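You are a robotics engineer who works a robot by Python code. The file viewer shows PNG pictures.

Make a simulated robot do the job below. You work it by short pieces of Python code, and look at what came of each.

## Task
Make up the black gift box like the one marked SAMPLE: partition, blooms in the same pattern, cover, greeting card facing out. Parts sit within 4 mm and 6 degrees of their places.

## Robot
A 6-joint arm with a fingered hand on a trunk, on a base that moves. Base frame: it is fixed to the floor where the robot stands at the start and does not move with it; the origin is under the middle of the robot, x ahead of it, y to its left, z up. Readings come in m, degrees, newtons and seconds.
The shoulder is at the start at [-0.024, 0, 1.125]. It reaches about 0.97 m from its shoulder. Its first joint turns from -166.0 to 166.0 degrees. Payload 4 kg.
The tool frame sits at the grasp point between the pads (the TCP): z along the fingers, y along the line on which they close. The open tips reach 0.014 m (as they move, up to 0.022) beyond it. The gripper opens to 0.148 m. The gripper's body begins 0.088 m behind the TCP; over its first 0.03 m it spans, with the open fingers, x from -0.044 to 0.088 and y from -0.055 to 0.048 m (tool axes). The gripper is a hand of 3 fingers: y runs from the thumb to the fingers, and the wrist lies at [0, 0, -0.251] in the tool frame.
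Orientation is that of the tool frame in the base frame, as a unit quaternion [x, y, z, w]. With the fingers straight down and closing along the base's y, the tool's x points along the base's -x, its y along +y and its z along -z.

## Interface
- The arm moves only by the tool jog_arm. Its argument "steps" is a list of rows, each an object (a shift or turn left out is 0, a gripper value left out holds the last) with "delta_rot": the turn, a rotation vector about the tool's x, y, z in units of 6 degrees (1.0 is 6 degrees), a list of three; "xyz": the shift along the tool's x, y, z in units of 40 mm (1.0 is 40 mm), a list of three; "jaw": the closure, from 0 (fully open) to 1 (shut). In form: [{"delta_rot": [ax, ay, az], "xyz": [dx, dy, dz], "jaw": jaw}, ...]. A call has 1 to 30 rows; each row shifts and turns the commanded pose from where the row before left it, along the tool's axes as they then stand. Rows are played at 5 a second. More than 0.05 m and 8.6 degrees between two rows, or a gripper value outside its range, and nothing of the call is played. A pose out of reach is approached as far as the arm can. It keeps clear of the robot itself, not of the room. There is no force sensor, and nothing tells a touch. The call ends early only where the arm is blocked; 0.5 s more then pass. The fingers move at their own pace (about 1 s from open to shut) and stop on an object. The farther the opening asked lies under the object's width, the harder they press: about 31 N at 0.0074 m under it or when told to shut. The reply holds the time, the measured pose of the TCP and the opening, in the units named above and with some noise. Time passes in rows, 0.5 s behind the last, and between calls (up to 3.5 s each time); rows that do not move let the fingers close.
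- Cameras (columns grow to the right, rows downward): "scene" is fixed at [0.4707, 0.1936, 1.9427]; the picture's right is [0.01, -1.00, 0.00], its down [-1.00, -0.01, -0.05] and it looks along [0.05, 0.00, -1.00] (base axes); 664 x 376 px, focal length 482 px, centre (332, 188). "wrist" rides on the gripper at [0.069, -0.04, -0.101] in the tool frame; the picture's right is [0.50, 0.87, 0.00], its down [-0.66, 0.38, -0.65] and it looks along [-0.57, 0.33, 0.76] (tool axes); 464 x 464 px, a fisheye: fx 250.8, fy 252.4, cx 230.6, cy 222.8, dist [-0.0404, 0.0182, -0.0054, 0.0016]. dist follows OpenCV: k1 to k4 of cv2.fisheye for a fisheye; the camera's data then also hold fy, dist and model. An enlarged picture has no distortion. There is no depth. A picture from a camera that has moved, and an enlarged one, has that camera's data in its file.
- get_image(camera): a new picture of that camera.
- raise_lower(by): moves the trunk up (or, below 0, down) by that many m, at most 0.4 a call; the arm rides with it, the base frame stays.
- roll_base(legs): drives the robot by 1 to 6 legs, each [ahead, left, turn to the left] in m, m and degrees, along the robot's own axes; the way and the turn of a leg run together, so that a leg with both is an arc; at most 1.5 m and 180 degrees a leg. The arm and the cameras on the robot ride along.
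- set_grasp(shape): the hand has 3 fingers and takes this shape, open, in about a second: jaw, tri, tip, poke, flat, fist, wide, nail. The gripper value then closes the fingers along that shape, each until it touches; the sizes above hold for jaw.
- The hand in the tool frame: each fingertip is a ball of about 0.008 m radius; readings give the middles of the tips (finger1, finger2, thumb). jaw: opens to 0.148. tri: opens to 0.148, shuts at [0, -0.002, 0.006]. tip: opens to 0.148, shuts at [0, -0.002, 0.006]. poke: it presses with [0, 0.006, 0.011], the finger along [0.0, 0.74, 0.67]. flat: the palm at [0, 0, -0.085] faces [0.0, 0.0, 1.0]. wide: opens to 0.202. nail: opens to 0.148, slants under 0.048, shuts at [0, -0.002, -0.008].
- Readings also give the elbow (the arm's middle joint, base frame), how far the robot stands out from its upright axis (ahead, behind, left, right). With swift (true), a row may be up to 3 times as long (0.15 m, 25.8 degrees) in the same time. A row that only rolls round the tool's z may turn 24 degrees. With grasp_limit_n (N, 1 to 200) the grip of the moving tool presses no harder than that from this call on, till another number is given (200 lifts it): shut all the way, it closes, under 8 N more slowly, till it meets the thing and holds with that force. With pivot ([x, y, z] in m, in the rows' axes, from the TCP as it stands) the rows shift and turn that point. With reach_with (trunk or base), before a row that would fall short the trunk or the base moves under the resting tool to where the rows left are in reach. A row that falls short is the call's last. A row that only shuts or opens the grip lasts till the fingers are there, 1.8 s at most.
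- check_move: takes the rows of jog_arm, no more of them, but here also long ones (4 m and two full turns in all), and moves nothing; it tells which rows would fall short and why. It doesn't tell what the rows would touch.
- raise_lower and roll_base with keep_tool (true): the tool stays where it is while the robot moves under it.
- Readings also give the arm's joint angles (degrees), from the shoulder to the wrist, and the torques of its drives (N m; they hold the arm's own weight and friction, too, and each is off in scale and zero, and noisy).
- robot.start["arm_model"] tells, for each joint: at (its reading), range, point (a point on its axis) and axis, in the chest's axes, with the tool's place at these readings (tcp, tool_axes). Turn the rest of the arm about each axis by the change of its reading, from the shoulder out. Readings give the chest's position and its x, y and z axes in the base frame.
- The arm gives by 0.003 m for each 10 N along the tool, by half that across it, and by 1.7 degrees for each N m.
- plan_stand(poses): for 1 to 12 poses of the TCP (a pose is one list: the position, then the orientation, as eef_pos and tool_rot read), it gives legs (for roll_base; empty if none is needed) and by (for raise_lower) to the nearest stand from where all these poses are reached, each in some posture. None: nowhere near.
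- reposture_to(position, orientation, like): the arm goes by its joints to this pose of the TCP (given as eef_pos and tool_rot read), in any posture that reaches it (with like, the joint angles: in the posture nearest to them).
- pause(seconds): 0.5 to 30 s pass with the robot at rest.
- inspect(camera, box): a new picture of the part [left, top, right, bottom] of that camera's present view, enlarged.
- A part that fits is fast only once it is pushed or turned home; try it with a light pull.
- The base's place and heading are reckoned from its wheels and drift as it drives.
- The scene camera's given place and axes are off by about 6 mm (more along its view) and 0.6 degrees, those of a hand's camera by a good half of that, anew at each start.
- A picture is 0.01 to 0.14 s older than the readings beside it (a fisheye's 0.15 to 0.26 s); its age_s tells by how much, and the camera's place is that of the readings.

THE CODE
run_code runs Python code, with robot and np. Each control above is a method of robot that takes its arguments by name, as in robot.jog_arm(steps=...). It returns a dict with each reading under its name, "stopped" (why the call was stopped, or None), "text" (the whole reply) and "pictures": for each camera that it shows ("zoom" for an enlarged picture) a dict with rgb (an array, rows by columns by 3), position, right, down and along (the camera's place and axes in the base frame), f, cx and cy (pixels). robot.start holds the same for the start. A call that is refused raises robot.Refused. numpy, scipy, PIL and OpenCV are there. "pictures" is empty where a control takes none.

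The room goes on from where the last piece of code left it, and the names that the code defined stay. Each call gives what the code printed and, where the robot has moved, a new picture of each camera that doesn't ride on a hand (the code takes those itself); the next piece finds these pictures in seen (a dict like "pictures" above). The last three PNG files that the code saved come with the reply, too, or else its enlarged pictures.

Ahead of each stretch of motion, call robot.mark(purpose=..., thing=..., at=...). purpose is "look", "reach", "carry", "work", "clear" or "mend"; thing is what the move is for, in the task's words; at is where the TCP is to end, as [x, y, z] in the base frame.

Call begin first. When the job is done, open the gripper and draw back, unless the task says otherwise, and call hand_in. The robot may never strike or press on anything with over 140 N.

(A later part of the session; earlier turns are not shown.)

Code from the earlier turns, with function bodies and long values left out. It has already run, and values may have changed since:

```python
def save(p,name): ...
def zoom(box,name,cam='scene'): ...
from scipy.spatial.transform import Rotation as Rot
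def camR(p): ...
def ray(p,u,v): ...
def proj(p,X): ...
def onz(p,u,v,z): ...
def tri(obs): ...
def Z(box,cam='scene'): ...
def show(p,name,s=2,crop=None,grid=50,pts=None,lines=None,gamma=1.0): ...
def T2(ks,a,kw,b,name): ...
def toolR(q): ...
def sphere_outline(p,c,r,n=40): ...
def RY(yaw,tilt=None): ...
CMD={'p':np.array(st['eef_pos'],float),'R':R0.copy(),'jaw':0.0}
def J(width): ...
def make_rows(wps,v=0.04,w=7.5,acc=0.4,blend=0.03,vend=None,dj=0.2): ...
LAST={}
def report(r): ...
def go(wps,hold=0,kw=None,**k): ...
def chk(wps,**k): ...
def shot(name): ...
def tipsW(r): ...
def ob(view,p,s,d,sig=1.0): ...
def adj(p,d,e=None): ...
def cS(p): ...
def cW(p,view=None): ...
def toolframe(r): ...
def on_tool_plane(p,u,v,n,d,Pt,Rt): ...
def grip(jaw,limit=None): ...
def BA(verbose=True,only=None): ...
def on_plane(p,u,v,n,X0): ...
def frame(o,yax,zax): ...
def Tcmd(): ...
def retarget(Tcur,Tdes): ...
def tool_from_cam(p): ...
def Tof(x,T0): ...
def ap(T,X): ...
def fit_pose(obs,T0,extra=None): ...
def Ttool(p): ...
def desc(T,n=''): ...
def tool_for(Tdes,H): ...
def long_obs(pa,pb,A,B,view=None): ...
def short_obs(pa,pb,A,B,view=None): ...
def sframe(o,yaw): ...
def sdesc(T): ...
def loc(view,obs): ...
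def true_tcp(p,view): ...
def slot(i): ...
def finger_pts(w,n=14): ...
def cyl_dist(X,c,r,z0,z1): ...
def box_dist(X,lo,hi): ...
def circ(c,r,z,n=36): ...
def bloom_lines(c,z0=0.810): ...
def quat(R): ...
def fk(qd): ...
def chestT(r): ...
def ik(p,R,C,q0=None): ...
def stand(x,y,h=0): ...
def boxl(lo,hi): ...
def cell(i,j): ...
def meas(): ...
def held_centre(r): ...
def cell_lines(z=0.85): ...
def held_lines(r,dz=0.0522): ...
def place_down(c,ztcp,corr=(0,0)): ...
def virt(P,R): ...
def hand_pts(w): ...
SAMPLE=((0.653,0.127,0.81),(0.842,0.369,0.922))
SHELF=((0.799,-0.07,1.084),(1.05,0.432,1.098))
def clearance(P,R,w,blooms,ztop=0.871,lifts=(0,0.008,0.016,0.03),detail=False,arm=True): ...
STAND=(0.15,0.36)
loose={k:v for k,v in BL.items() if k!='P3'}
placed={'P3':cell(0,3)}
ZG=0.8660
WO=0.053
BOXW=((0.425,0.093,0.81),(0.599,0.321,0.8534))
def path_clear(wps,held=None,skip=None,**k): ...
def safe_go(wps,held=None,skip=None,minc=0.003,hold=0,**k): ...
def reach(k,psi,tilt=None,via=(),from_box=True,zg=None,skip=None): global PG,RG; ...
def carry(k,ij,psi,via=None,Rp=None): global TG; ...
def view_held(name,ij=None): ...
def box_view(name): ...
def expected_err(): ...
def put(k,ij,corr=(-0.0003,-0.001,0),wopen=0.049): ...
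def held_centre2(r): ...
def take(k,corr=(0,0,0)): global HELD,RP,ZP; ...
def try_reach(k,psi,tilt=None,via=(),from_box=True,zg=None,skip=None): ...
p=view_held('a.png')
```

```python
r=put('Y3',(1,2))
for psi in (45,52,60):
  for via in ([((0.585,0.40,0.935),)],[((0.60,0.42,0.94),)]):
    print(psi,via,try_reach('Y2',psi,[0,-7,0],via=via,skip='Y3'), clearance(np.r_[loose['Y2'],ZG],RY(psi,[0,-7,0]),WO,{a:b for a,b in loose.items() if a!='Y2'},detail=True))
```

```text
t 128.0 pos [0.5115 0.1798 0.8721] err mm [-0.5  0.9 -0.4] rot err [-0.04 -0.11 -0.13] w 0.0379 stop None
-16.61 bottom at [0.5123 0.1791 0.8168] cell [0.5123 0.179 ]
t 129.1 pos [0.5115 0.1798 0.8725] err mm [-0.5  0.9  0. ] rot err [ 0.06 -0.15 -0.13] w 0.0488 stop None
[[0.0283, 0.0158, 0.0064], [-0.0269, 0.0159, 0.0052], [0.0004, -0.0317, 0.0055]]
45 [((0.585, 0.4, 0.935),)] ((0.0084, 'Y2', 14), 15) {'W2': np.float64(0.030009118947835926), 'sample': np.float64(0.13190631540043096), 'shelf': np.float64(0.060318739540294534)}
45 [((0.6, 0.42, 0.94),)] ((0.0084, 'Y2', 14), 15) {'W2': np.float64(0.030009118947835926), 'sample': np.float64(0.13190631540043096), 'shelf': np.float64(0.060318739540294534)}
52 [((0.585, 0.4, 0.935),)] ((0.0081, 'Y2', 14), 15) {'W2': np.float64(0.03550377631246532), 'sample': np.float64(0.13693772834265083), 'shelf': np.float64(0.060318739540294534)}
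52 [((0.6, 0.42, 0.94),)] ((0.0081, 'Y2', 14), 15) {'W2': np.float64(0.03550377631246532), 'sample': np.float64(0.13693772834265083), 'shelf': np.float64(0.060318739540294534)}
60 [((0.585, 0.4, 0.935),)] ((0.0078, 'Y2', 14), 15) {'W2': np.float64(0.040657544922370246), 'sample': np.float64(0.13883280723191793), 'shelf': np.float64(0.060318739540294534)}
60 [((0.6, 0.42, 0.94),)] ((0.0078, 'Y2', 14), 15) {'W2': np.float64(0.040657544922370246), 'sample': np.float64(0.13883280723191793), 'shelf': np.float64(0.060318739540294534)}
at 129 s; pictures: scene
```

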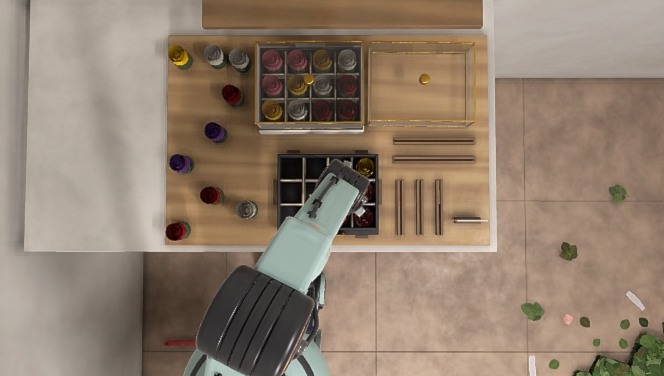

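```python
def chk_reach(k,psi,tilt=None,via=(),zg=None,lift=0.083):
    RG=RY(psi,tilt); PG=np.r_[loose[k],zg or ZG]
    wp=[(CMD['p']+[0,0,0.045],)]+list(via)+[(PG+[0,0,0.052],RG,J(WO)),(PG,),(PG+[0,0,lift],)]
    rows,_=make_rows(wp,v=0.045,w=8,blend=0.005,acc=1)
    return len(rows),robot.check_move(steps=rows[:30])['text'][:300]
for t in (0,-3,-5,-7):
    print(t,chk_reach('Y2',48,[0,t,0],via=[((0.60,0.42,0.94),)]))
```

```text
0 (16, 'would fall short: row 16 (row 16: the arm is stretched; short by 0.011 m and 0.0 degrees; another posture of the arm reaches the last pose; with reach_with the robot looks for a place from which the rows are in reach)\nfingertips at the last pose, as now bent (base frame): [[0.813, 0.585, 0.943], [0.')
-3 (16, 'every row is in reach\nfingertips at the last pose, as now bent (base frame): [[0.814, 0.585, 0.942], [0.85, 0.544, 0.944], [0.797, 0.532, 0.941]]')
-5 (16, 'every row is in reach\nfingertips at the last pose, as now bent (base frame): [[0.814, 0.585, 0.942], [0.851, 0.544, 0.945], [0.797, 0.532, 0.94]]')
-7 (16, 'every row is in reach\nfingertips at the last pose, as now bent (base frame): [[0.814, 0.585, 0.942], [0.851, 0.544, 0.946], [0.797, 0.532, 0.94]]')
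at 129 s; pictures: scene
```

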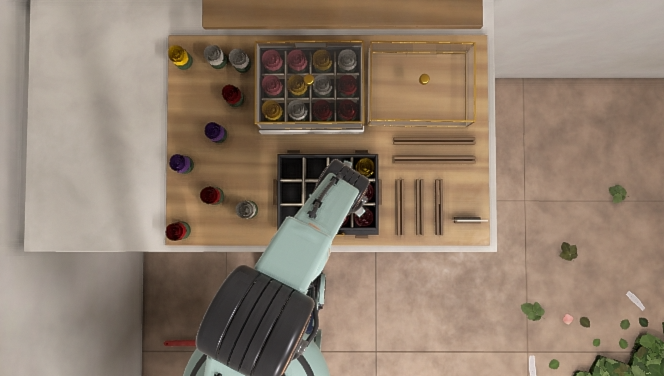

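```python
print(clearance(np.r_[cell(0,1),0.872],RY(48,[0,-5,0]),0.049,placed,0.876,detail=True))
r=reach('Y2',48,[0,-5,0],via=[((0.60,0.42,0.94),)],skip='Y3')
box_view('a.png')
p=Z([110,60,360,310],'wrist')
show(cW(p),'b.png',2,lines=[circ(loose['Y2'],0.019,0.869),circ(loose['Y2'],0.021,0.811)],gamma=0.7)
```

```text
{'P3': np.float64(0.05592465896490486), 'P1': np.float64(0.06562940999918462), 'P2': np.float64(0.01083670335973066), 'Y3': np.float64(0.013962728172324761), 'sample': np.float64(0.13553393775138856), 'shelf': np.float64(0.31035698295803404)}
clearance (0.009, 'Y2', 14) rows 15
t 132.7 pos [0.82   0.5541 0.8924] err mm [-2.1  0.8  2.4] rot err [ 0.01  0.23 -0.1 ] w 0.053 stop None
at 133 s; pictures: scene, a.png, b.png
```

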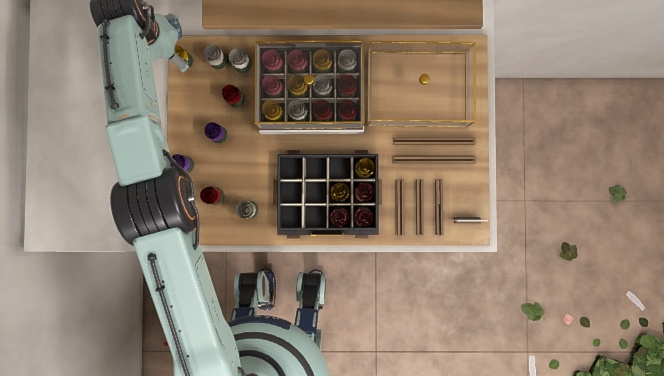

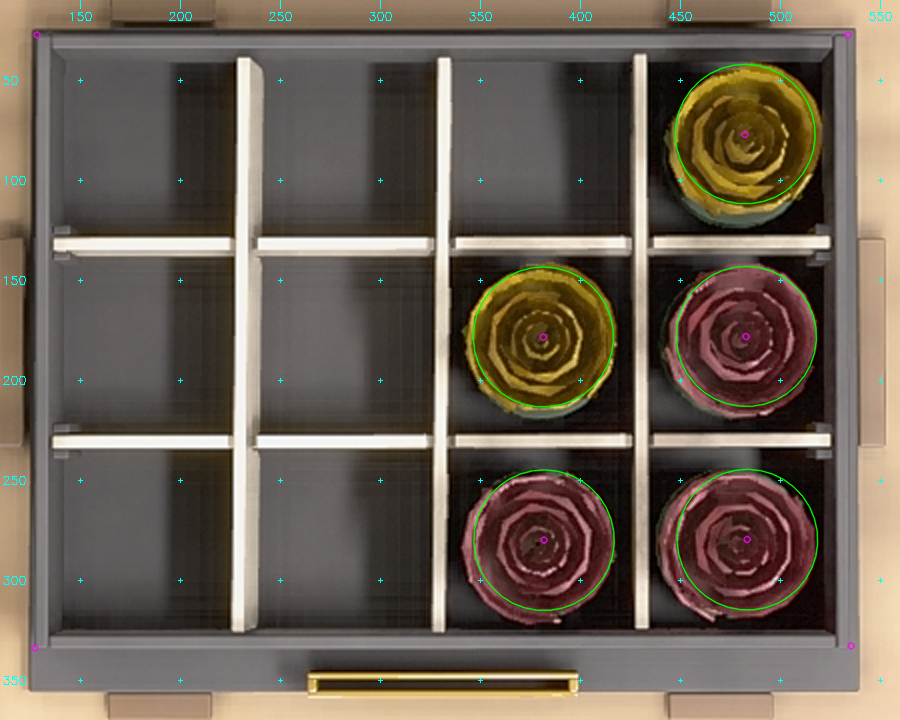

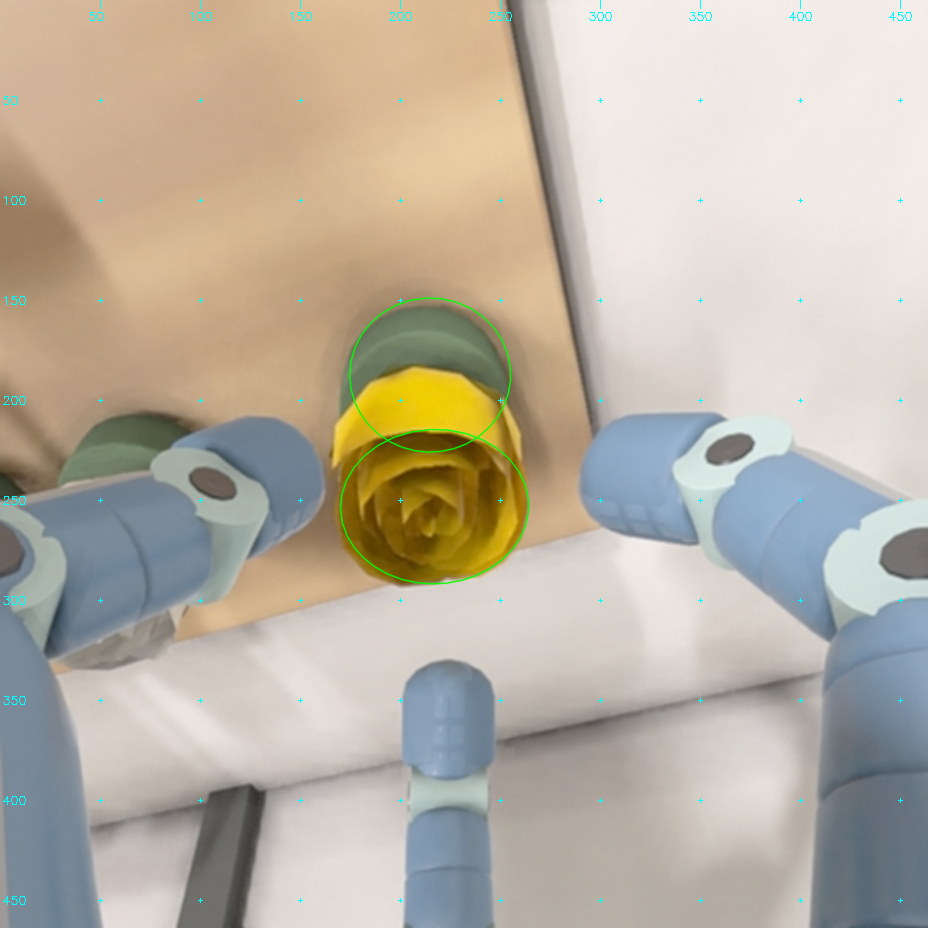

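```python
take('Y2',corr=(-0.0003,-0.001,0))
r=carry('Y2',(0,1),48,via=[(CMD['p']+[-0.002,0,0.081],),((0.60,0.42,0.945),)],Rp=RY(48,[0,-5,0]))
p=view_held('a.png')
```

```text
t 133.8 pos [0.8212 0.5519 0.8653] err mm [-1.2  0.6 -0.2] rot err [-0.03  0.12 -0.1 ] w 0.053 stop None
t 135.0 pos [0.8213 0.552  0.8653] err mm [-1.1  0.7 -0.2] rot err [-0.14  0.17 -0.06] w 0.0408 stop None
[[0.0223, 0.0126, 0.0063], [-0.0244, 0.0131, 0.0047], [0.0005, -0.0285, 0.0056]]
bloom at [0.8228 0.5513] planned [0.8211 0.5528] held [ 0.0017 -0.0027  0.0542]
clearance (0.0097, 'held-box', 17) rows 18
t 139.1 pos [0.4531 0.2335 0.9186] err mm [-2.9 -1.3  1.2] rot err [-0.14  0.17 -0.06] w 0.0408 stop None
at 139 s; pictures: scene, a.png
```

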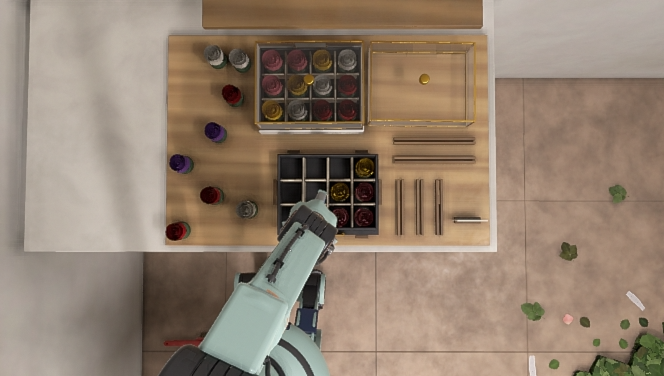

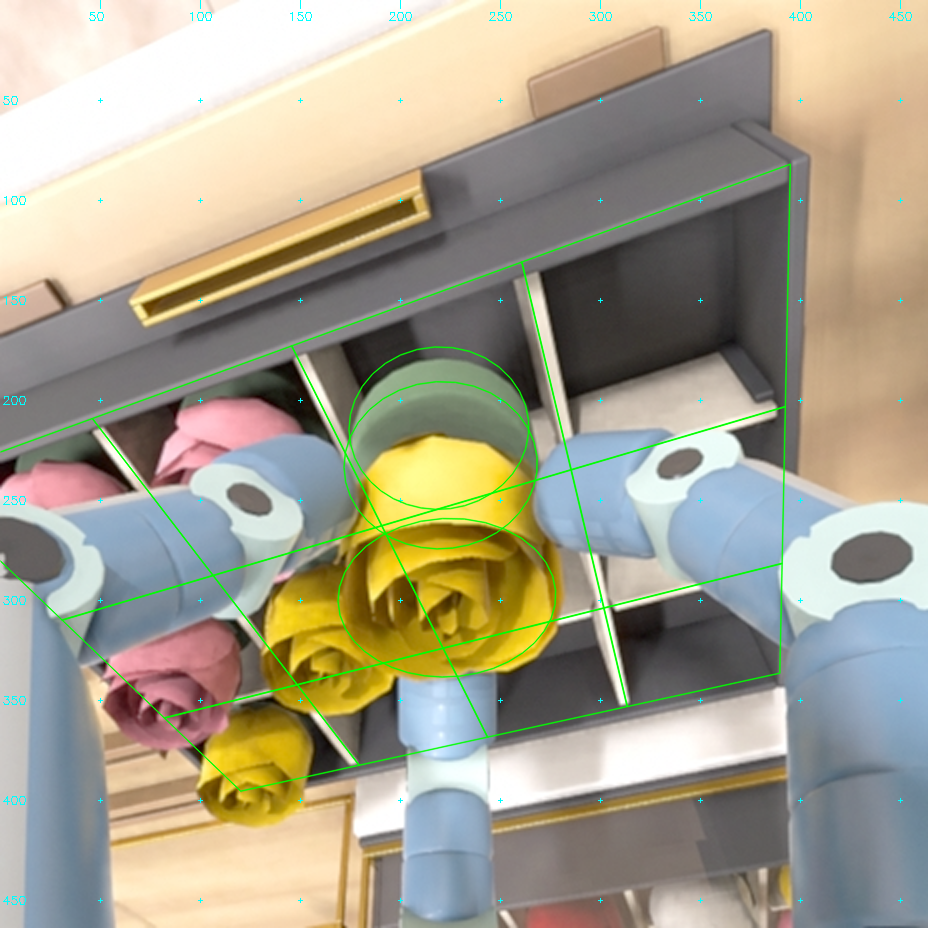

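```python
HOLDER_VIEWS=[(p,dict(LAST))]
r=put('Y2',(0,1),corr=(-0.0003,-0.0015,0),wopen=0.051)
print(try_reach('W1',45,skip='Y2'))
r=reach('W1',45,skip='Y2')
box_view('a.png')
p=Z([110,60,360,310],'wrist')
show(cW(p),'b.png',2,lines=[circ(loose['W1'],0.019,0.869),circ(loose['W1'],0.021,0.811)],gamma=0.7)
```

```text
t 140.5 pos [0.4571 0.232  0.8699] err mm [ 0.4 -1.  -0.8] rot err [-0.14  0.17 -0.06] w 0.041 stop None
-13.62 bottom at [0.4586 0.2313 0.8156] cell [0.4566 0.2333]
t 141.8 pos [0.4577 0.2324 0.8701] err mm [ 1.  -0.6 -0.6] rot err [0.06 0.08 0.05] w 0.049 stop None
[[0.0272, 0.0156, 0.0058], [-0.0282, 0.0161, 0.0057], [0.0001, -0.0309, 0.0052]]
((0.0108, 'W1', 6), 7)
clearance (0.0108, 'W1', 6) rows 7
t 143.9 pos [0.4689 0.393  0.8895] err mm [-1.5  0.5 -0.5] rot err [ 0.17 -0.19 -0.03] w 0.0544 stop None
at 144 s; pictures: scene, a.png, b.png
```

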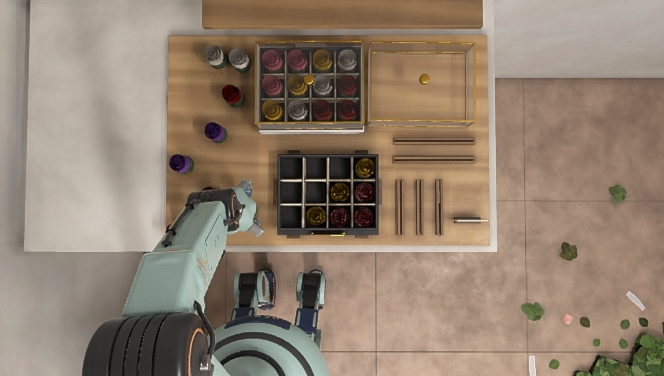

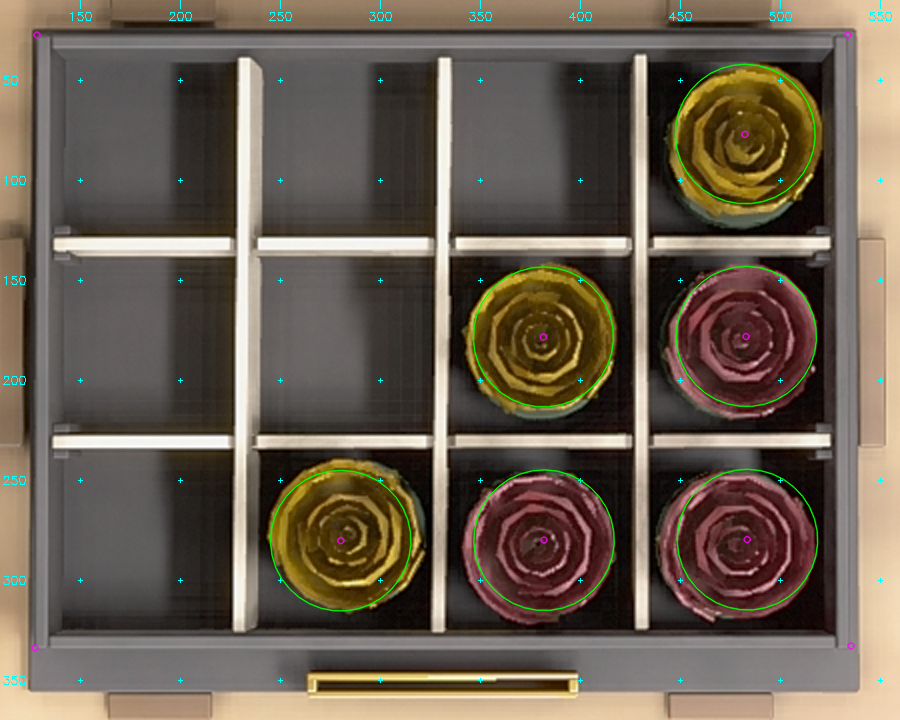

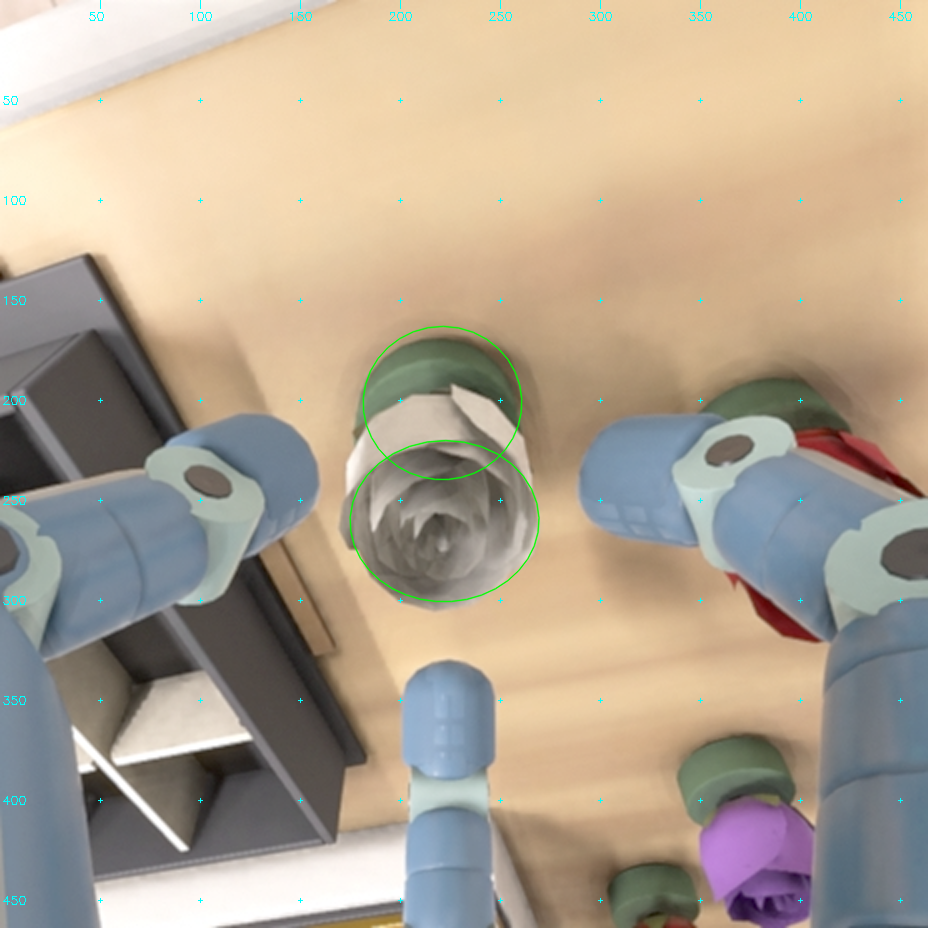

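```python
take('W1',corr=(0.001,-0.001,0))
r=carry('W1',(2,2),45)
p=view_held('a.png')
```

```text
t 144.7 pos [0.4703 0.3918 0.8662] err mm [-1.5  1.2  0.1] rot err [ 0.32 -0.13 -0.03] w 0.0544 stop None
t 145.9 pos [0.4702 0.3918 0.8664] err mm [-1.6  1.2  0.3] rot err [ 0.17 -0.19 -0.03] w 0.0384 stop None
[[0.0229, 0.0133, 0.0057], [-0.0228, 0.0138, 0.0059], [0.0002, -0.0272, 0.0063]]
bloom at [0.4712 0.3916] planned [0.4694 0.392 ] held [-0.0008  0.0003  0.0554]
clearance (0.0097, 'held-box', 10) rows 11
t 148.5 pos [0.5675 0.181  0.9159] err mm [-0.1 -0.2 -2.6] rot err [0.15 0.06 0.08] w 0.038 stop None
at 149 s; pictures: scene, a.png
```

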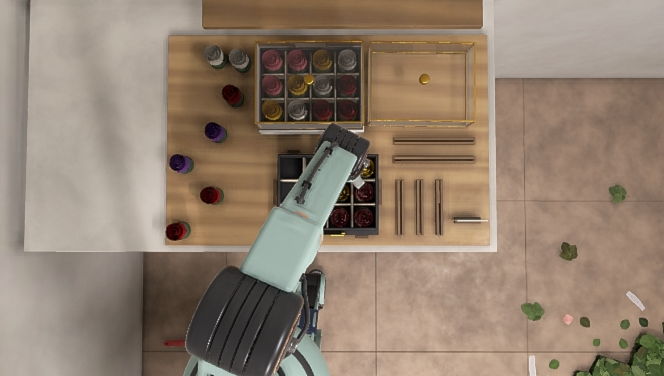

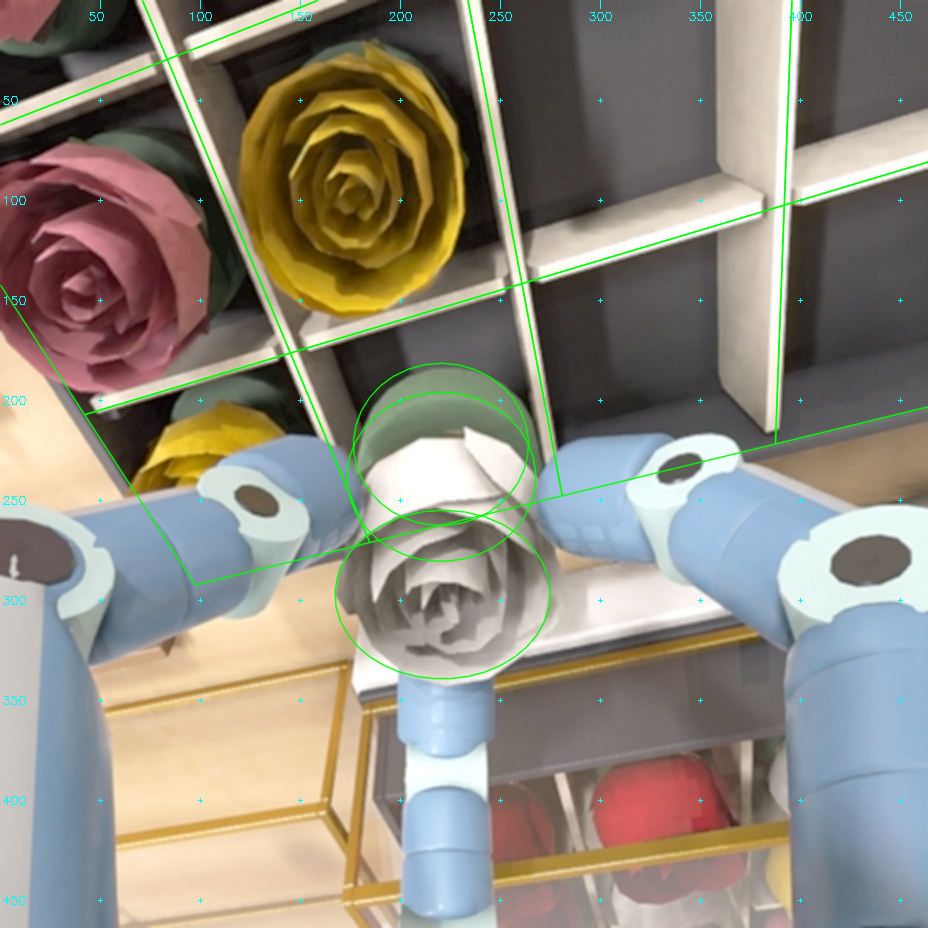

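```python
r=put('W1',(2,2))
def rotz(a): return Rot.from_euler('z',a,degrees=True).as_matrix()
oth={a:b for a,b in loose.items() if a!='W2'}
for psi in (45,52,60,68):
  for tilt in ([0,-5,0],[-4,-5,0],[-6,-4,0],[-8,-5,0],[0,-8,0]):
    RG_=RY(psi,tilt); d=clearance(np.r_[loose['W2'],ZG],RG_,WO,oth,lifts=(0,0.008,0.016,0.03,0.05,0.06),detail=True)
    best=max([(round(min(clearance(np.r_[cell(1,1),0.872],rotz(a)@RG_,0.049,placed,0.876,detail=True).values()),4),a) for a in range(-20,35,3)])
    print(psi,tilt,{k:round(float(v),4) for k,v in d.items()},best)
```

```text
t 149.9 pos [0.5671 0.1795 0.8706] err mm [ 0.2  0.2 -1.9] rot err [0.15 0.06 0.08] w 0.0375 stop None
-18.68 bottom at [0.5678 0.1792 0.8152] cell [0.5673 0.1798]
t 151.0 pos [0.567  0.1795 0.8706] err mm [ 0.1  0.2 -1.9] rot err [0.15 0.06 0.08] w 0.0482 stop None
[[0.0282, 0.0151, 0.0063], [-0.0283, 0.0161, 0.0061], [0.0006, -0.0322, 0.0062]]
45 [0, -5, 0] {'W3': 0.0045, 'R3': 0.0252, 'sample': 0.0481, 'shelf': -0.0161} (np.float64(0.0024), -5)
45 [-4, -5, 0] {'W3': 0.005, 'R3': 0.0261, 'sample': 0.0512, 'shelf': -0.0033} (np.float64(0.0035), 7)
45 [-6, -4, 0] {'W3': 0.0053, 'R3': 0.027, 'sample': 0.0528, 'shelf': 0.0043} (np.float64(0.0048), -2)
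45 [-8, -5, 0] {'W3': 0.0055, 'R3': 0.027, 'sample': 0.0545, 'shelf': 0.012} (np.float64(0.0051), -2)
45 [0, -8, 0] {'W3': 0.0047, 'R3': 0.0236, 'sample': 0.0481, 'shelf': -0.0158} (np.float64(0.0016), -5)
52 [0, -5, 0] {'W3': 0.0098, 'R3': 0.0223, 'sample': 0.0532, 'shelf': -0.0161} (np.float64(0.0023), 1)
52 [-4, -5, 0] {'W3': 0.0101, 'R3': 0.0232, 'sample': 0.0562, 'shelf': -0.0033} (np.float64(0.0032), 4)
52 [-6, -4, 0] {'W3': 0.0102, 'R3': 0.0241, 'sample': 0.0578, 'shelf': 0.0043} (np.float64(0.0044), 4)
52 [-8, -5, 0] {'W3': 0.0101, 'R3': 0.0241, 'sample': 0.0594, 'shelf': 0.012} (np.float64(0.0044), 7)
52 [0, -8, 0] {'W3': 0.0099, 'R3': 0.0205, 'sample': 0.0532, 'shelf': -0.0158} (np.float64(0.0015), 1)
60 [0, -5, 0] {'W3': 0.0156, 'R3': 0.0203, 'sample': 0.0591, 'shelf': -0.0161} (np.float64(0.002), 10)
60 [-4, -5, 0] {'W3': 0.0154, 'R3': 0.0212, 'sample': 0.0625, 'shelf': -0.0033} (np.float64(0.0028), 10)
60 [-6, -4, 0] {'W3': 0.0154, 'R3': 0.0222, 'sample': 0.0641, 'shelf': 0.0043} (np.float64(0.0037), 13)
60 [-8, -5, 0] {'W3': 0.0152, 'R3': 0.0222, 'sample': 0.0657, 'shelf': 0.012} (np.float64(0.0038), 13)
60 [0, -8, 0] {'W3': 0.0155, 'R3': 0.0185, 'sample': 0.0589, 'shelf': -0.0158} (np.float64(0.001), 25)
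68 [0, -5, 0] {'W3': 0.0175, 'R3': 0.0199, 'sample': 0.0559, 'shelf': -0.0161} (np.float64(0.002), 31)
68 [-4, -5, 0] {'W3': 0.0178, 'R3': 0.0209, 'sample': 0.059, 'shelf': -0.0033} (np.float64(0.0025), 19)
68 [-6, -4, 0] {'W3': 0.018, 'R3': 0.0219, 'sample': 0.0609, 'shelf': 0.0043} (np.float64(0.0034), 19)
68 [-8, -5, 0] {'W3': 0.018, 'R3': 0.0218, 'sample': 0.0624, 'shelf': 0.012} (np.float64(0.0031), 19)
68 [0, -8, 0] {'W3': 0.0174, 'R3': 0.0181, 'sample': 0.0552, 'shelf': -0.0158} (np.float64(0.001), 16)
at 151 s; pictures: scene
```

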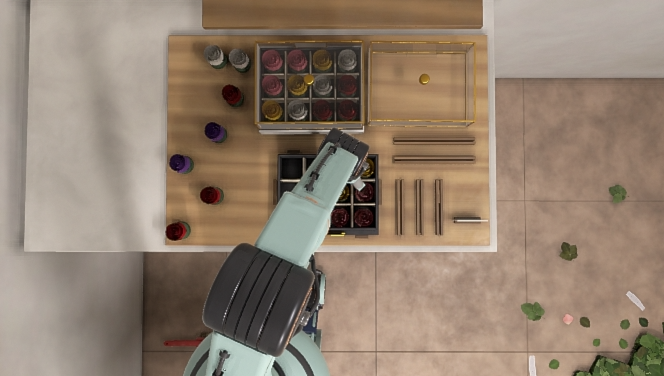

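```python
for via in ([((0.60,0.43,0.94),),((0.74,0.485,0.93),RY(54,[-8.5,-5,0]))],[((0.60,0.43,0.94),)]):
    print(try_reach('W2',54,[-8.5,-5,0],via=via,skip='W1'))
via=[((0.60,0.43,0.94),),((0.74,0.485,0.93),RY(54,[-8.5,-5,0]))]
r=reach('W2',54,[-8.5,-5,0],via=via,skip='W1')
box_view('a.png')
p=Z([110,60,360,310],'wrist')
show(cW(p),'b.png',2,lines=[circ(loose[k],0.019,0.869) for k in ('W2','W3')]+[circ(loose[k],0.021,0.811) for k in ('W2','W3')],gamma=0.7)
```

```text
((0.0078, 'W2', 14), 15)
((0.0078, 'W2', 13), 14)
clearance (0.0078, 'W2', 14) rows 15
t 154.4 pos [0.8232 0.4708 0.889 ] err mm [ 0.4  1.3 -1. ] rot err [ 0.11  0.14 -0.06] w 0.052 stop None
at 154 s; pictures: scene, a.png, b.png
```

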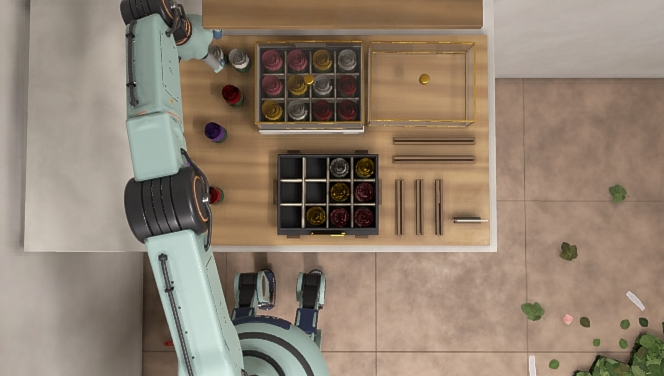

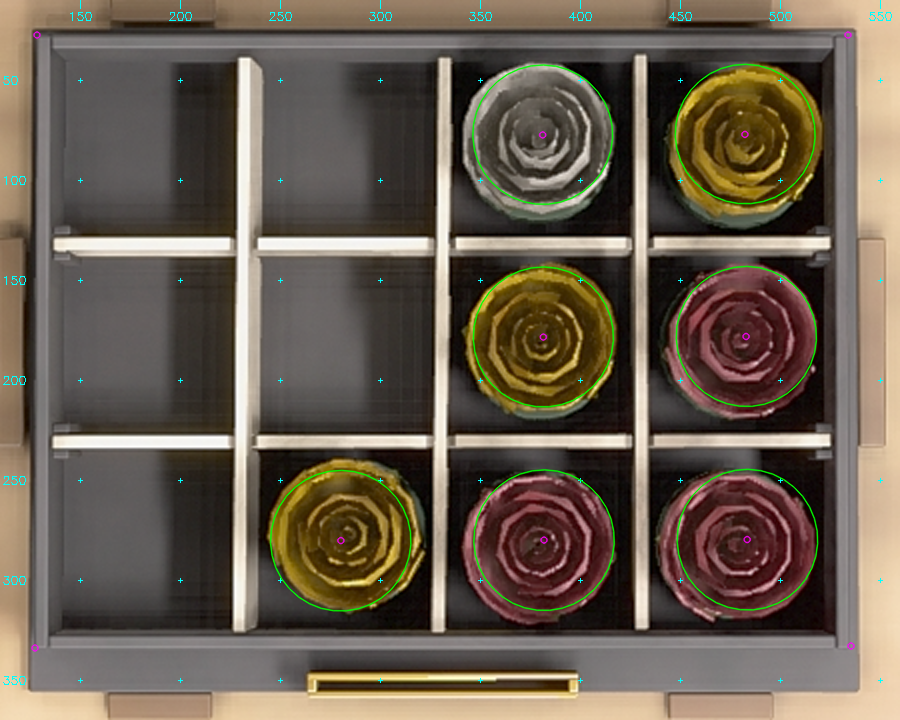

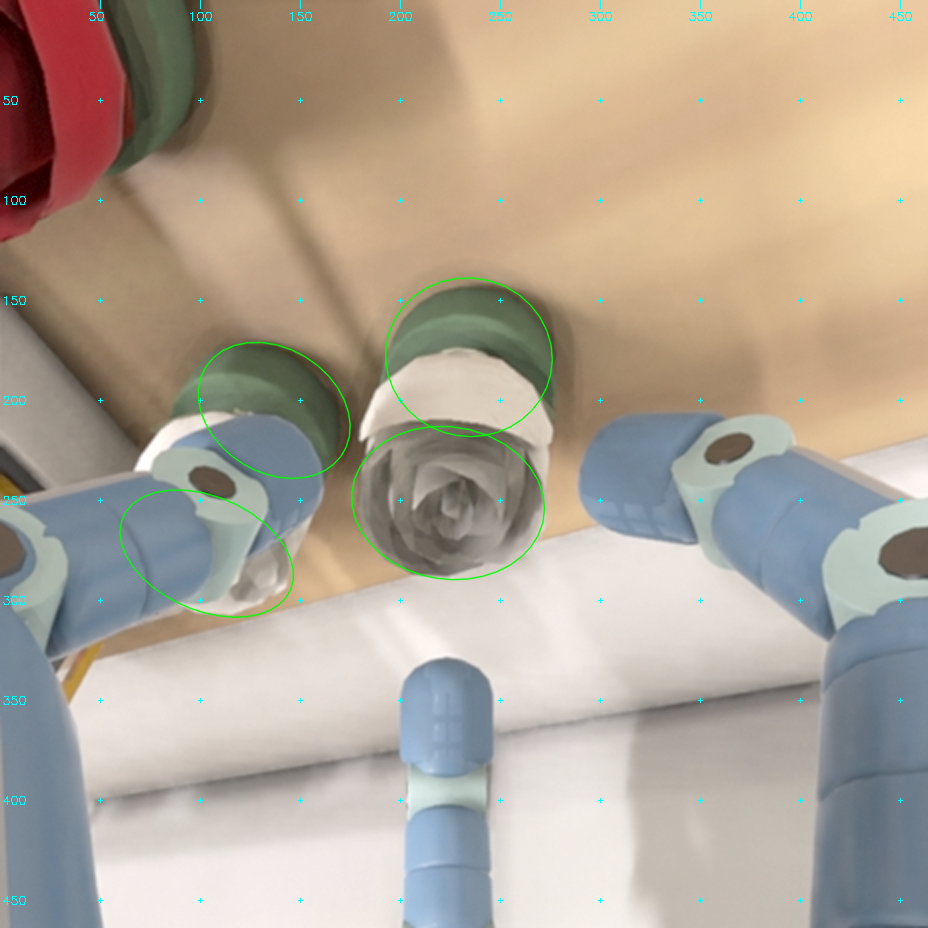

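```python
take('W2',corr=(0,0.0003,0))
RPL=rotz(7)@RG
r=carry('W2',(1,1),47,via=[(CMD['p']+[-0.012,0.008,0.081],),((0.60,0.43,0.945),)],Rp=RPL)
p=view_held('a.png')
```

```text
t 155.3 pos [0.8226 0.4683 0.8652] err mm [ 0.3 -0.3 -1. ] rot err [0.2  0.09 0.05] w 0.052 stop None
t 156.4 pos [0.8226 0.4683 0.8655] err mm [ 0.3 -0.3 -0.7] rot err [ 0.26  0.19 -0.06] w 0.0383 stop None
[[0.023, 0.0134, 0.0052], [-0.0234, 0.0132, 0.0064], [-0.0002, -0.0278, 0.0063]]
bloom at [0.8239 0.467 ] planned [0.8218 0.469 ] held [0.0072 0.0012 0.054 ]
clearance (0.0097, 'held-box', 15) rows 16
t 160.2 pos [0.5108 0.237  0.9148] err mm [-0.1  0.6 -2.8] rot err [0.38 0.11 0.06] w 0.038 stop None
at 160 s; pictures: scene, a.png
```

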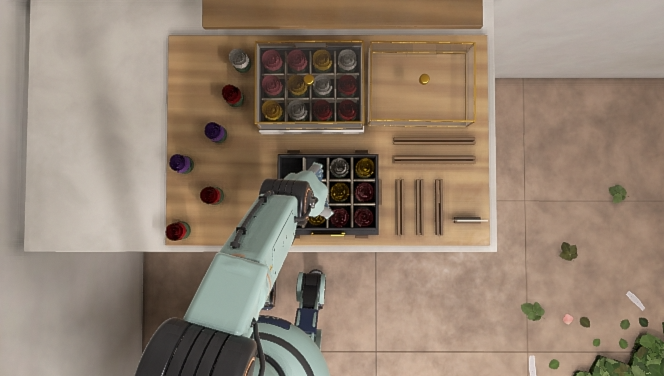

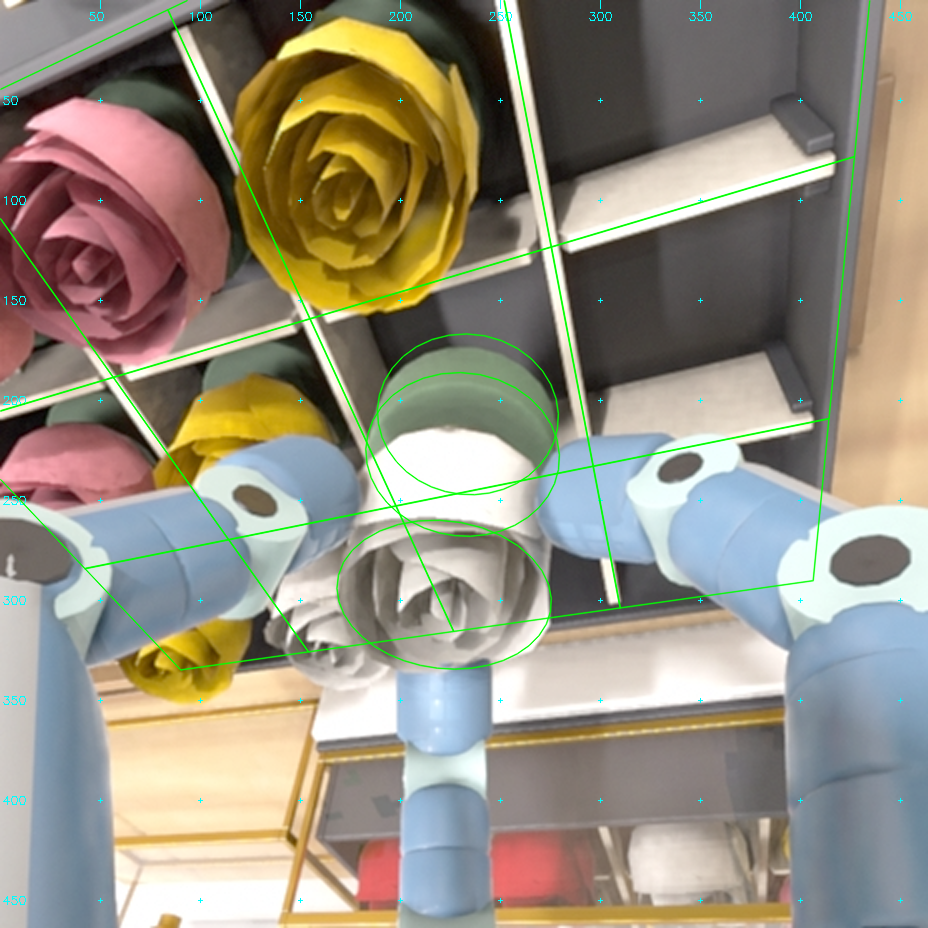

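```python
r=put('W2',(1,1),corr=(-0.0003,-0.0005,0.0003))
oth={a:b for a,b in loose.items() if a!='R3'}
for psi in (45,52,60,68): print(psi,{k:round(float(v),4) for k,v in clearance(np.r_[loose['R3'],ZG],RY(psi),WO,oth,lifts=(0,0.008,0.016,0.03,0.05,0.06,0.08),detail=True).items()})
for via in ([((0.60,0.42,0.935),)],[((0.61,0.44,0.935),)],[((0.59,0.41,0.935),)]):
    print(try_reach('R3',60,via=via,skip='W2'))
```

```text
t 161.6 pos [0.5112 0.235  0.8697] err mm [ 1.   0.5 -2.2] rot err [0.38 0.11 0.06] w 0.0384 stop None
-14.93 bottom at [0.5128 0.234  0.8152] cell [0.5116 0.234 ]
t 162.6 pos [0.5109 0.2349 0.8697] err mm [ 0.7  0.4 -2.2] rot err [0.38 0.11 0.06] w 0.0487 stop None
[[0.027, 0.0153, 0.0052], [-0.0275, 0.0152, 0.0061], [-0.0001, -0.0327, 0.0065]]
45 {'W3': 0.0103, 'U2': 0.0425, 'sample': 0.0069, 'shelf': 0.0222}
52 {'W3': 0.012, 'U2': 0.048, 'sample': 0.0119, 'shelf': 0.0222}
60 {'W3': 0.0153, 'U2': 0.0442, 'sample': 0.0183, 'shelf': 0.0222}
68 {'W3': 0.0199, 'U2': 0.038, 'sample': 0.0119, 'shelf': 0.0222}
((0.0085, 'Y2*', 0), 11)
((0.008, 'Y2*', 0), 12)
((0.0084, 'Y2*', 0), 11)
at 163 s; pictures: scene
```

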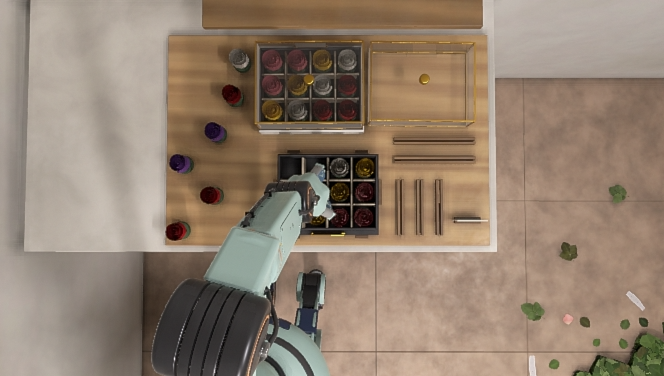

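```python
r=reach('R3',60,via=[((0.605,0.425,0.935),RY(60))],skip='W2')
box_view('a.png')
p=Z([110,60,360,310],'wrist')
show(cW(p),'b.png',2,lines=[circ(loose[k],0.019,0.869) for k in ('R3','W3')]+[circ(loose[k],0.021,0.811) for k in ('R3','W3')],gamma=0.7)
```

```text
clearance (0.0085, 'Y2*', 0) rows 11
t 165.2 pos [0.7328 0.43   0.8893] err mm [ 0.6  1.7 -0.7] rot err [0.17 0.3  0.41] w 0.0529 stop None
at 165 s; pictures: scene, a.png, b.png
```

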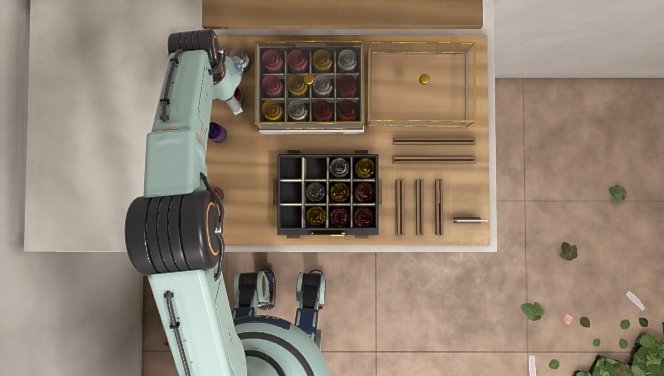

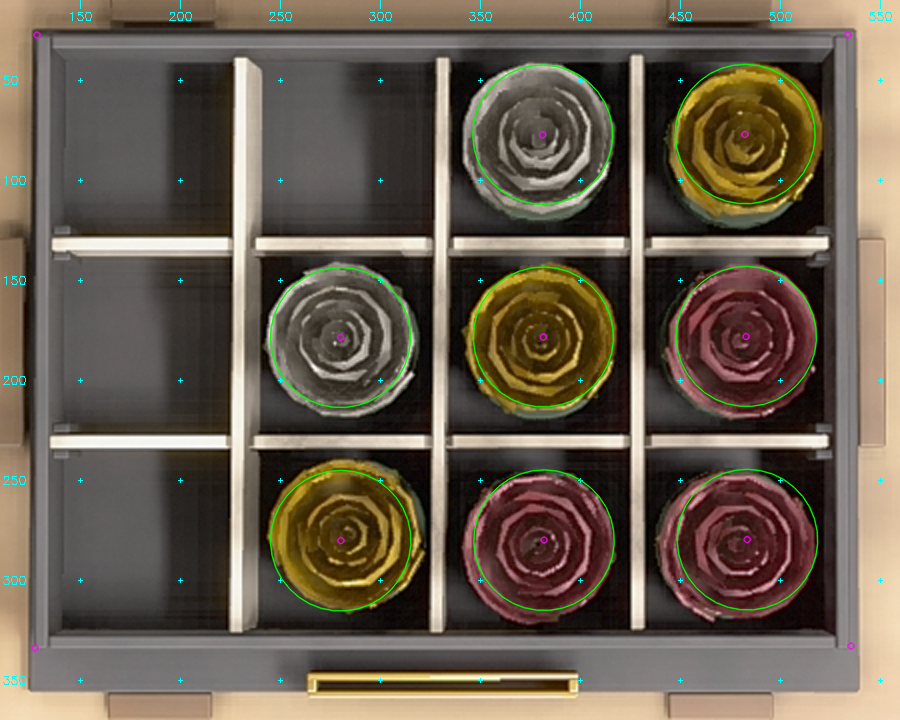

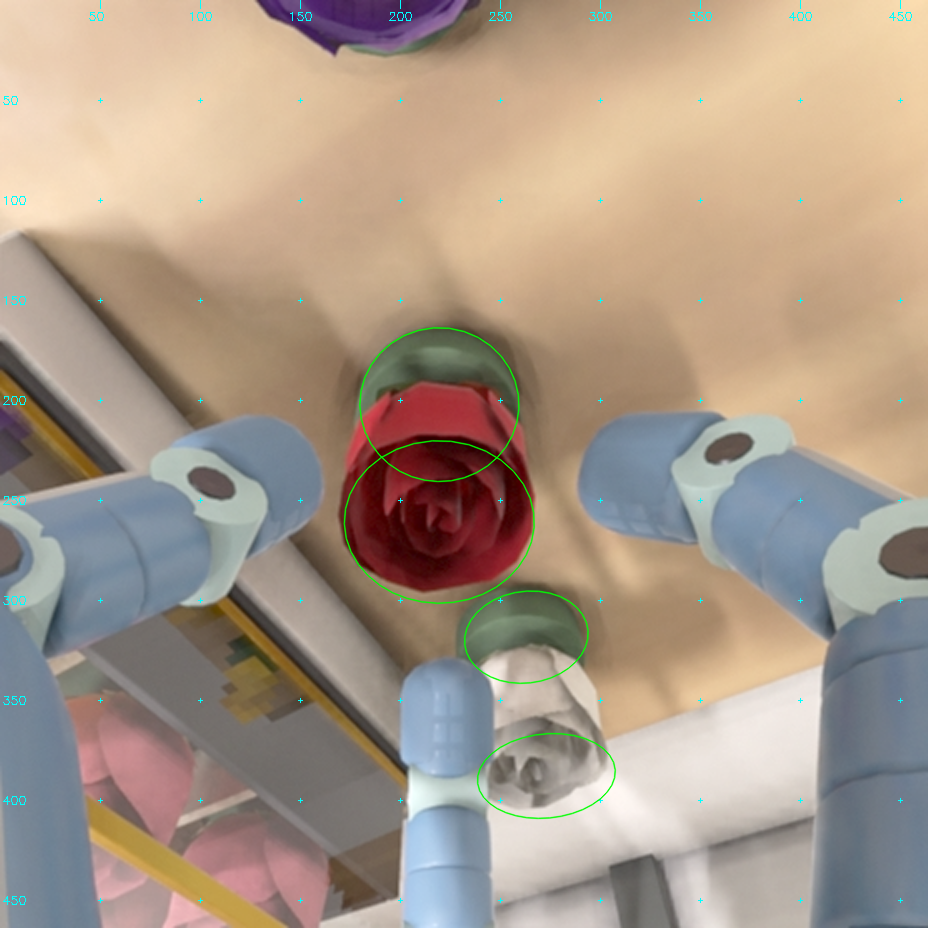

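```python
take('R3',corr=(-0.0012,0,0))
r=carry('R3',(2,1),45,via=[(CMD['p']+[-0.002,0.002,0.081],),((0.61,0.425,0.945),),((0.575,0.34,0.944),RY(48))])
p=view_held('a.png')
```

```text
t 166.1 pos [0.731  0.4264 0.8645] err mm [ 0.8 -0.4 -1.6] rot err [0.21 0.14 0.41] w 0.0529 stop None
t 167.4 pos [0.7312 0.4265 0.8643] err mm [ 1.  -0.3 -1.8] rot err [0.21 0.14 0.41] w 0.0391 stop None
[[0.0219, 0.0128, 0.0057], [-0.0237, 0.0128, 0.0045], [0.0001, -0.0269, 0.0064]]
bloom at [0.7321 0.4259] planned [0.7312 0.4278] held [-0.0013  0.0005  0.0533]
clearance (0.0097, 'held-box', 12) rows 13
t 170.6 pos [0.567  0.233  0.9146] err mm [ 0.7 -3.3 -1.8] rot err [ 0.02 -0.26 -0.03] w 0.0392 stop None
at 171 s; pictures: scene, a.png
```

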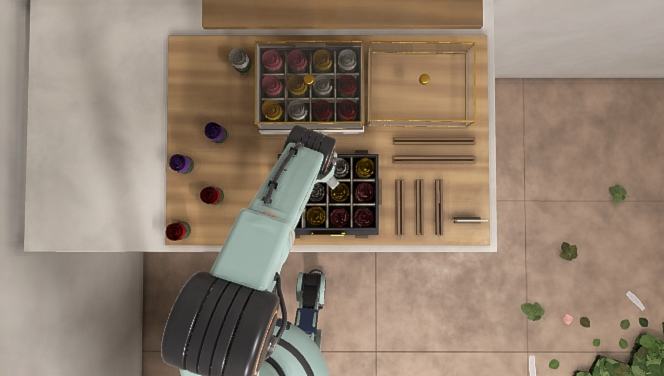

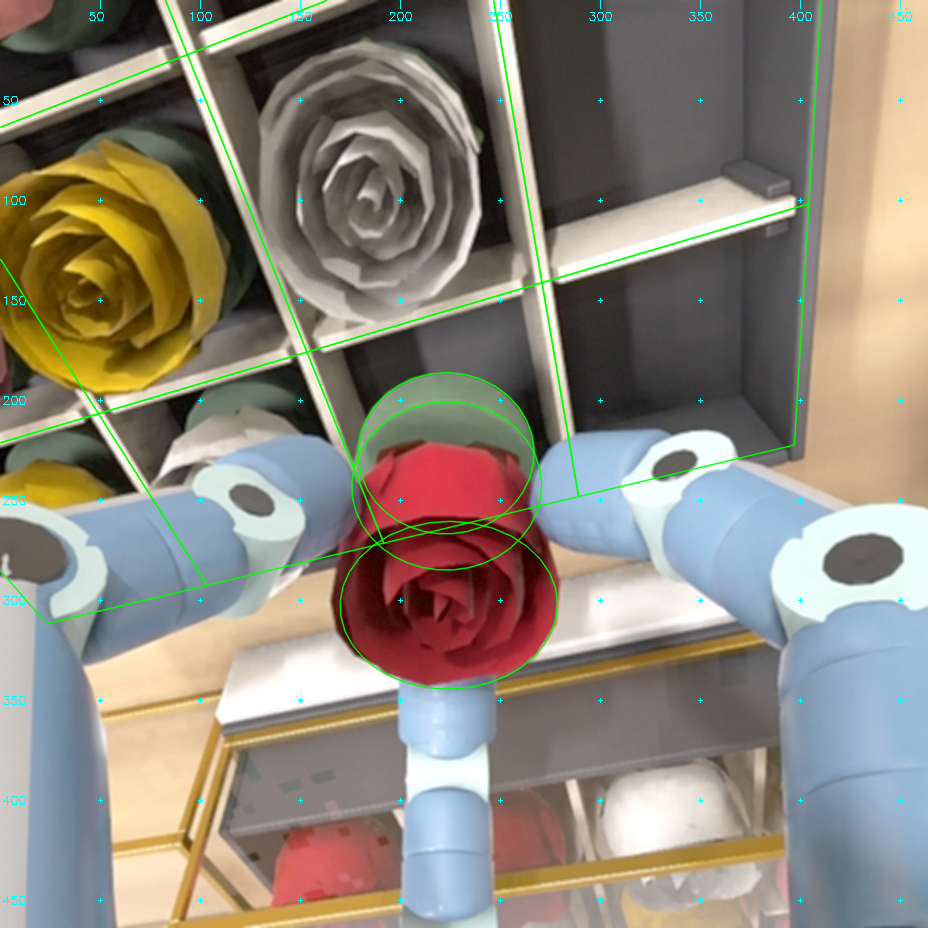

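```python
r=put('R3',(2,1),corr=(-0.0003,-0.0008,0.001))
oth={a:b for a,b in loose.items() if a!='W3'}
res=[]
for psi in (54,58,62,66,70):
  for tx in (-4,-7,-10,-13,-16):
   for ty in (-6,-10,-13,-16,-18):
    RG_=RY(psi,[tx,ty,0]); d=clearance(np.r_[loose['W3'],0.865],RG_,0.05,oth,lifts=(0,0.008,0.016,0.025),detail=True)
    res.append((round(min(d.values()),4),psi,tx,ty,round(np.hypot(tx,ty),1),{k:round(float(v),4) for k,v in d.items()}))
res.sort(key=lambda x:-x[0])
for x in res[:12]: print(x)
print('small tilt'); 
for x in [x for x in res if x[4]<17][:6]: print(x)
```

```text
t 171.9 pos [0.5661 0.2372 0.8702] err mm [ 0.8  0.7 -1.1] rot err [ 0.02 -0.26 -0.03] w 0.0391 stop None
-16.64 bottom at [0.5676 0.2367 0.8169] cell [0.5666 0.2348]
t 172.9 pos [0.566  0.2368 0.87  ] err mm [ 0.7  0.3 -1.3] rot err [ 0.02 -0.26 -0.03] w 0.0475 stop None
[[0.0269, 0.0145, 0.0056], [-0.0256, 0.0151, 0.0057], [0.0003, -0.0318, 0.005]]
(np.float64(0.0142), 62, -16, -18, np.float64(24.1), {'sample': 0.0142, 'shelf': 0.0186})
(np.float64(0.0139), 62, -16, -16, np.float64(22.6), {'sample': 0.0144, 'shelf': 0.0139})
(np.float64(0.0132), 62, -13, -18, np.float64(22.2), {'sample': 0.0137, 'shelf': 0.0132})
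(np.float64(0.0127), 66, -16, -16, np.float64(22.6), {'sample': 0.0127, 'shelf': 0.0139})
(np.float64(0.0127), 66, -16, -18, np.float64(24.1), {'sample': 0.0127, 'shelf': 0.0186})
(np.float64(0.0119), 58, -16, -16, np.float64(22.6), {'sample': 0.0119, 'shelf': 0.0139})
(np.float64(0.0117), 58, -16, -18, np.float64(24.1), {'sample': 0.0117, 'shelf': 0.0186})
(np.float64(0.0114), 66, -13, -18, np.float64(22.2), {'sample': 0.0114, 'shelf': 0.0132})
(np.float64(0.0111), 58, -13, -18, np.float64(22.2), {'sample': 0.0111, 'shelf': 0.0132})
(np.float64(0.01), 70, -16, -16, np.float64(22.6), {'sample': 0.01, 'shelf': 0.0139})
(np.float64(0.01), 70, -16, -18, np.float64(24.1), {'sample': 0.01, 'shelf': 0.0186})
(np.float64(0.0094), 54, -16, -16, np.float64(22.6), {'sample': 0.0094, 'shelf': 0.0139})
small tilt
(np.float64(0.0007), 54, -4, -16, np.float64(16.5), {'sample': 0.0019, 'shelf': 0.0007})
(np.float64(0.0007), 58, -4, -16, np.float64(16.5), {'sample': 0.005, 'shelf': 0.0007})
(np.float64(0.0007), 62, -4, -16, np.float64(16.5), {'sample': 0.007, 'shelf': 0.0007})
(np.float64(0.0007), 66, -4, -16, np.float64(16.5), {'sample': 0.0033, 'shelf': 0.0007})
(np.float64(-0.0001), 70, -4, -16, np.float64(16.5), {'sample': -0.0001, 'shelf': 0.0007})
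(np.float64(-0.0043), 54, -10, -13, np.float64(16.4), {'sample': 0.0064, 'shelf': -0.0043})
at 173 s; pictures: scene
```

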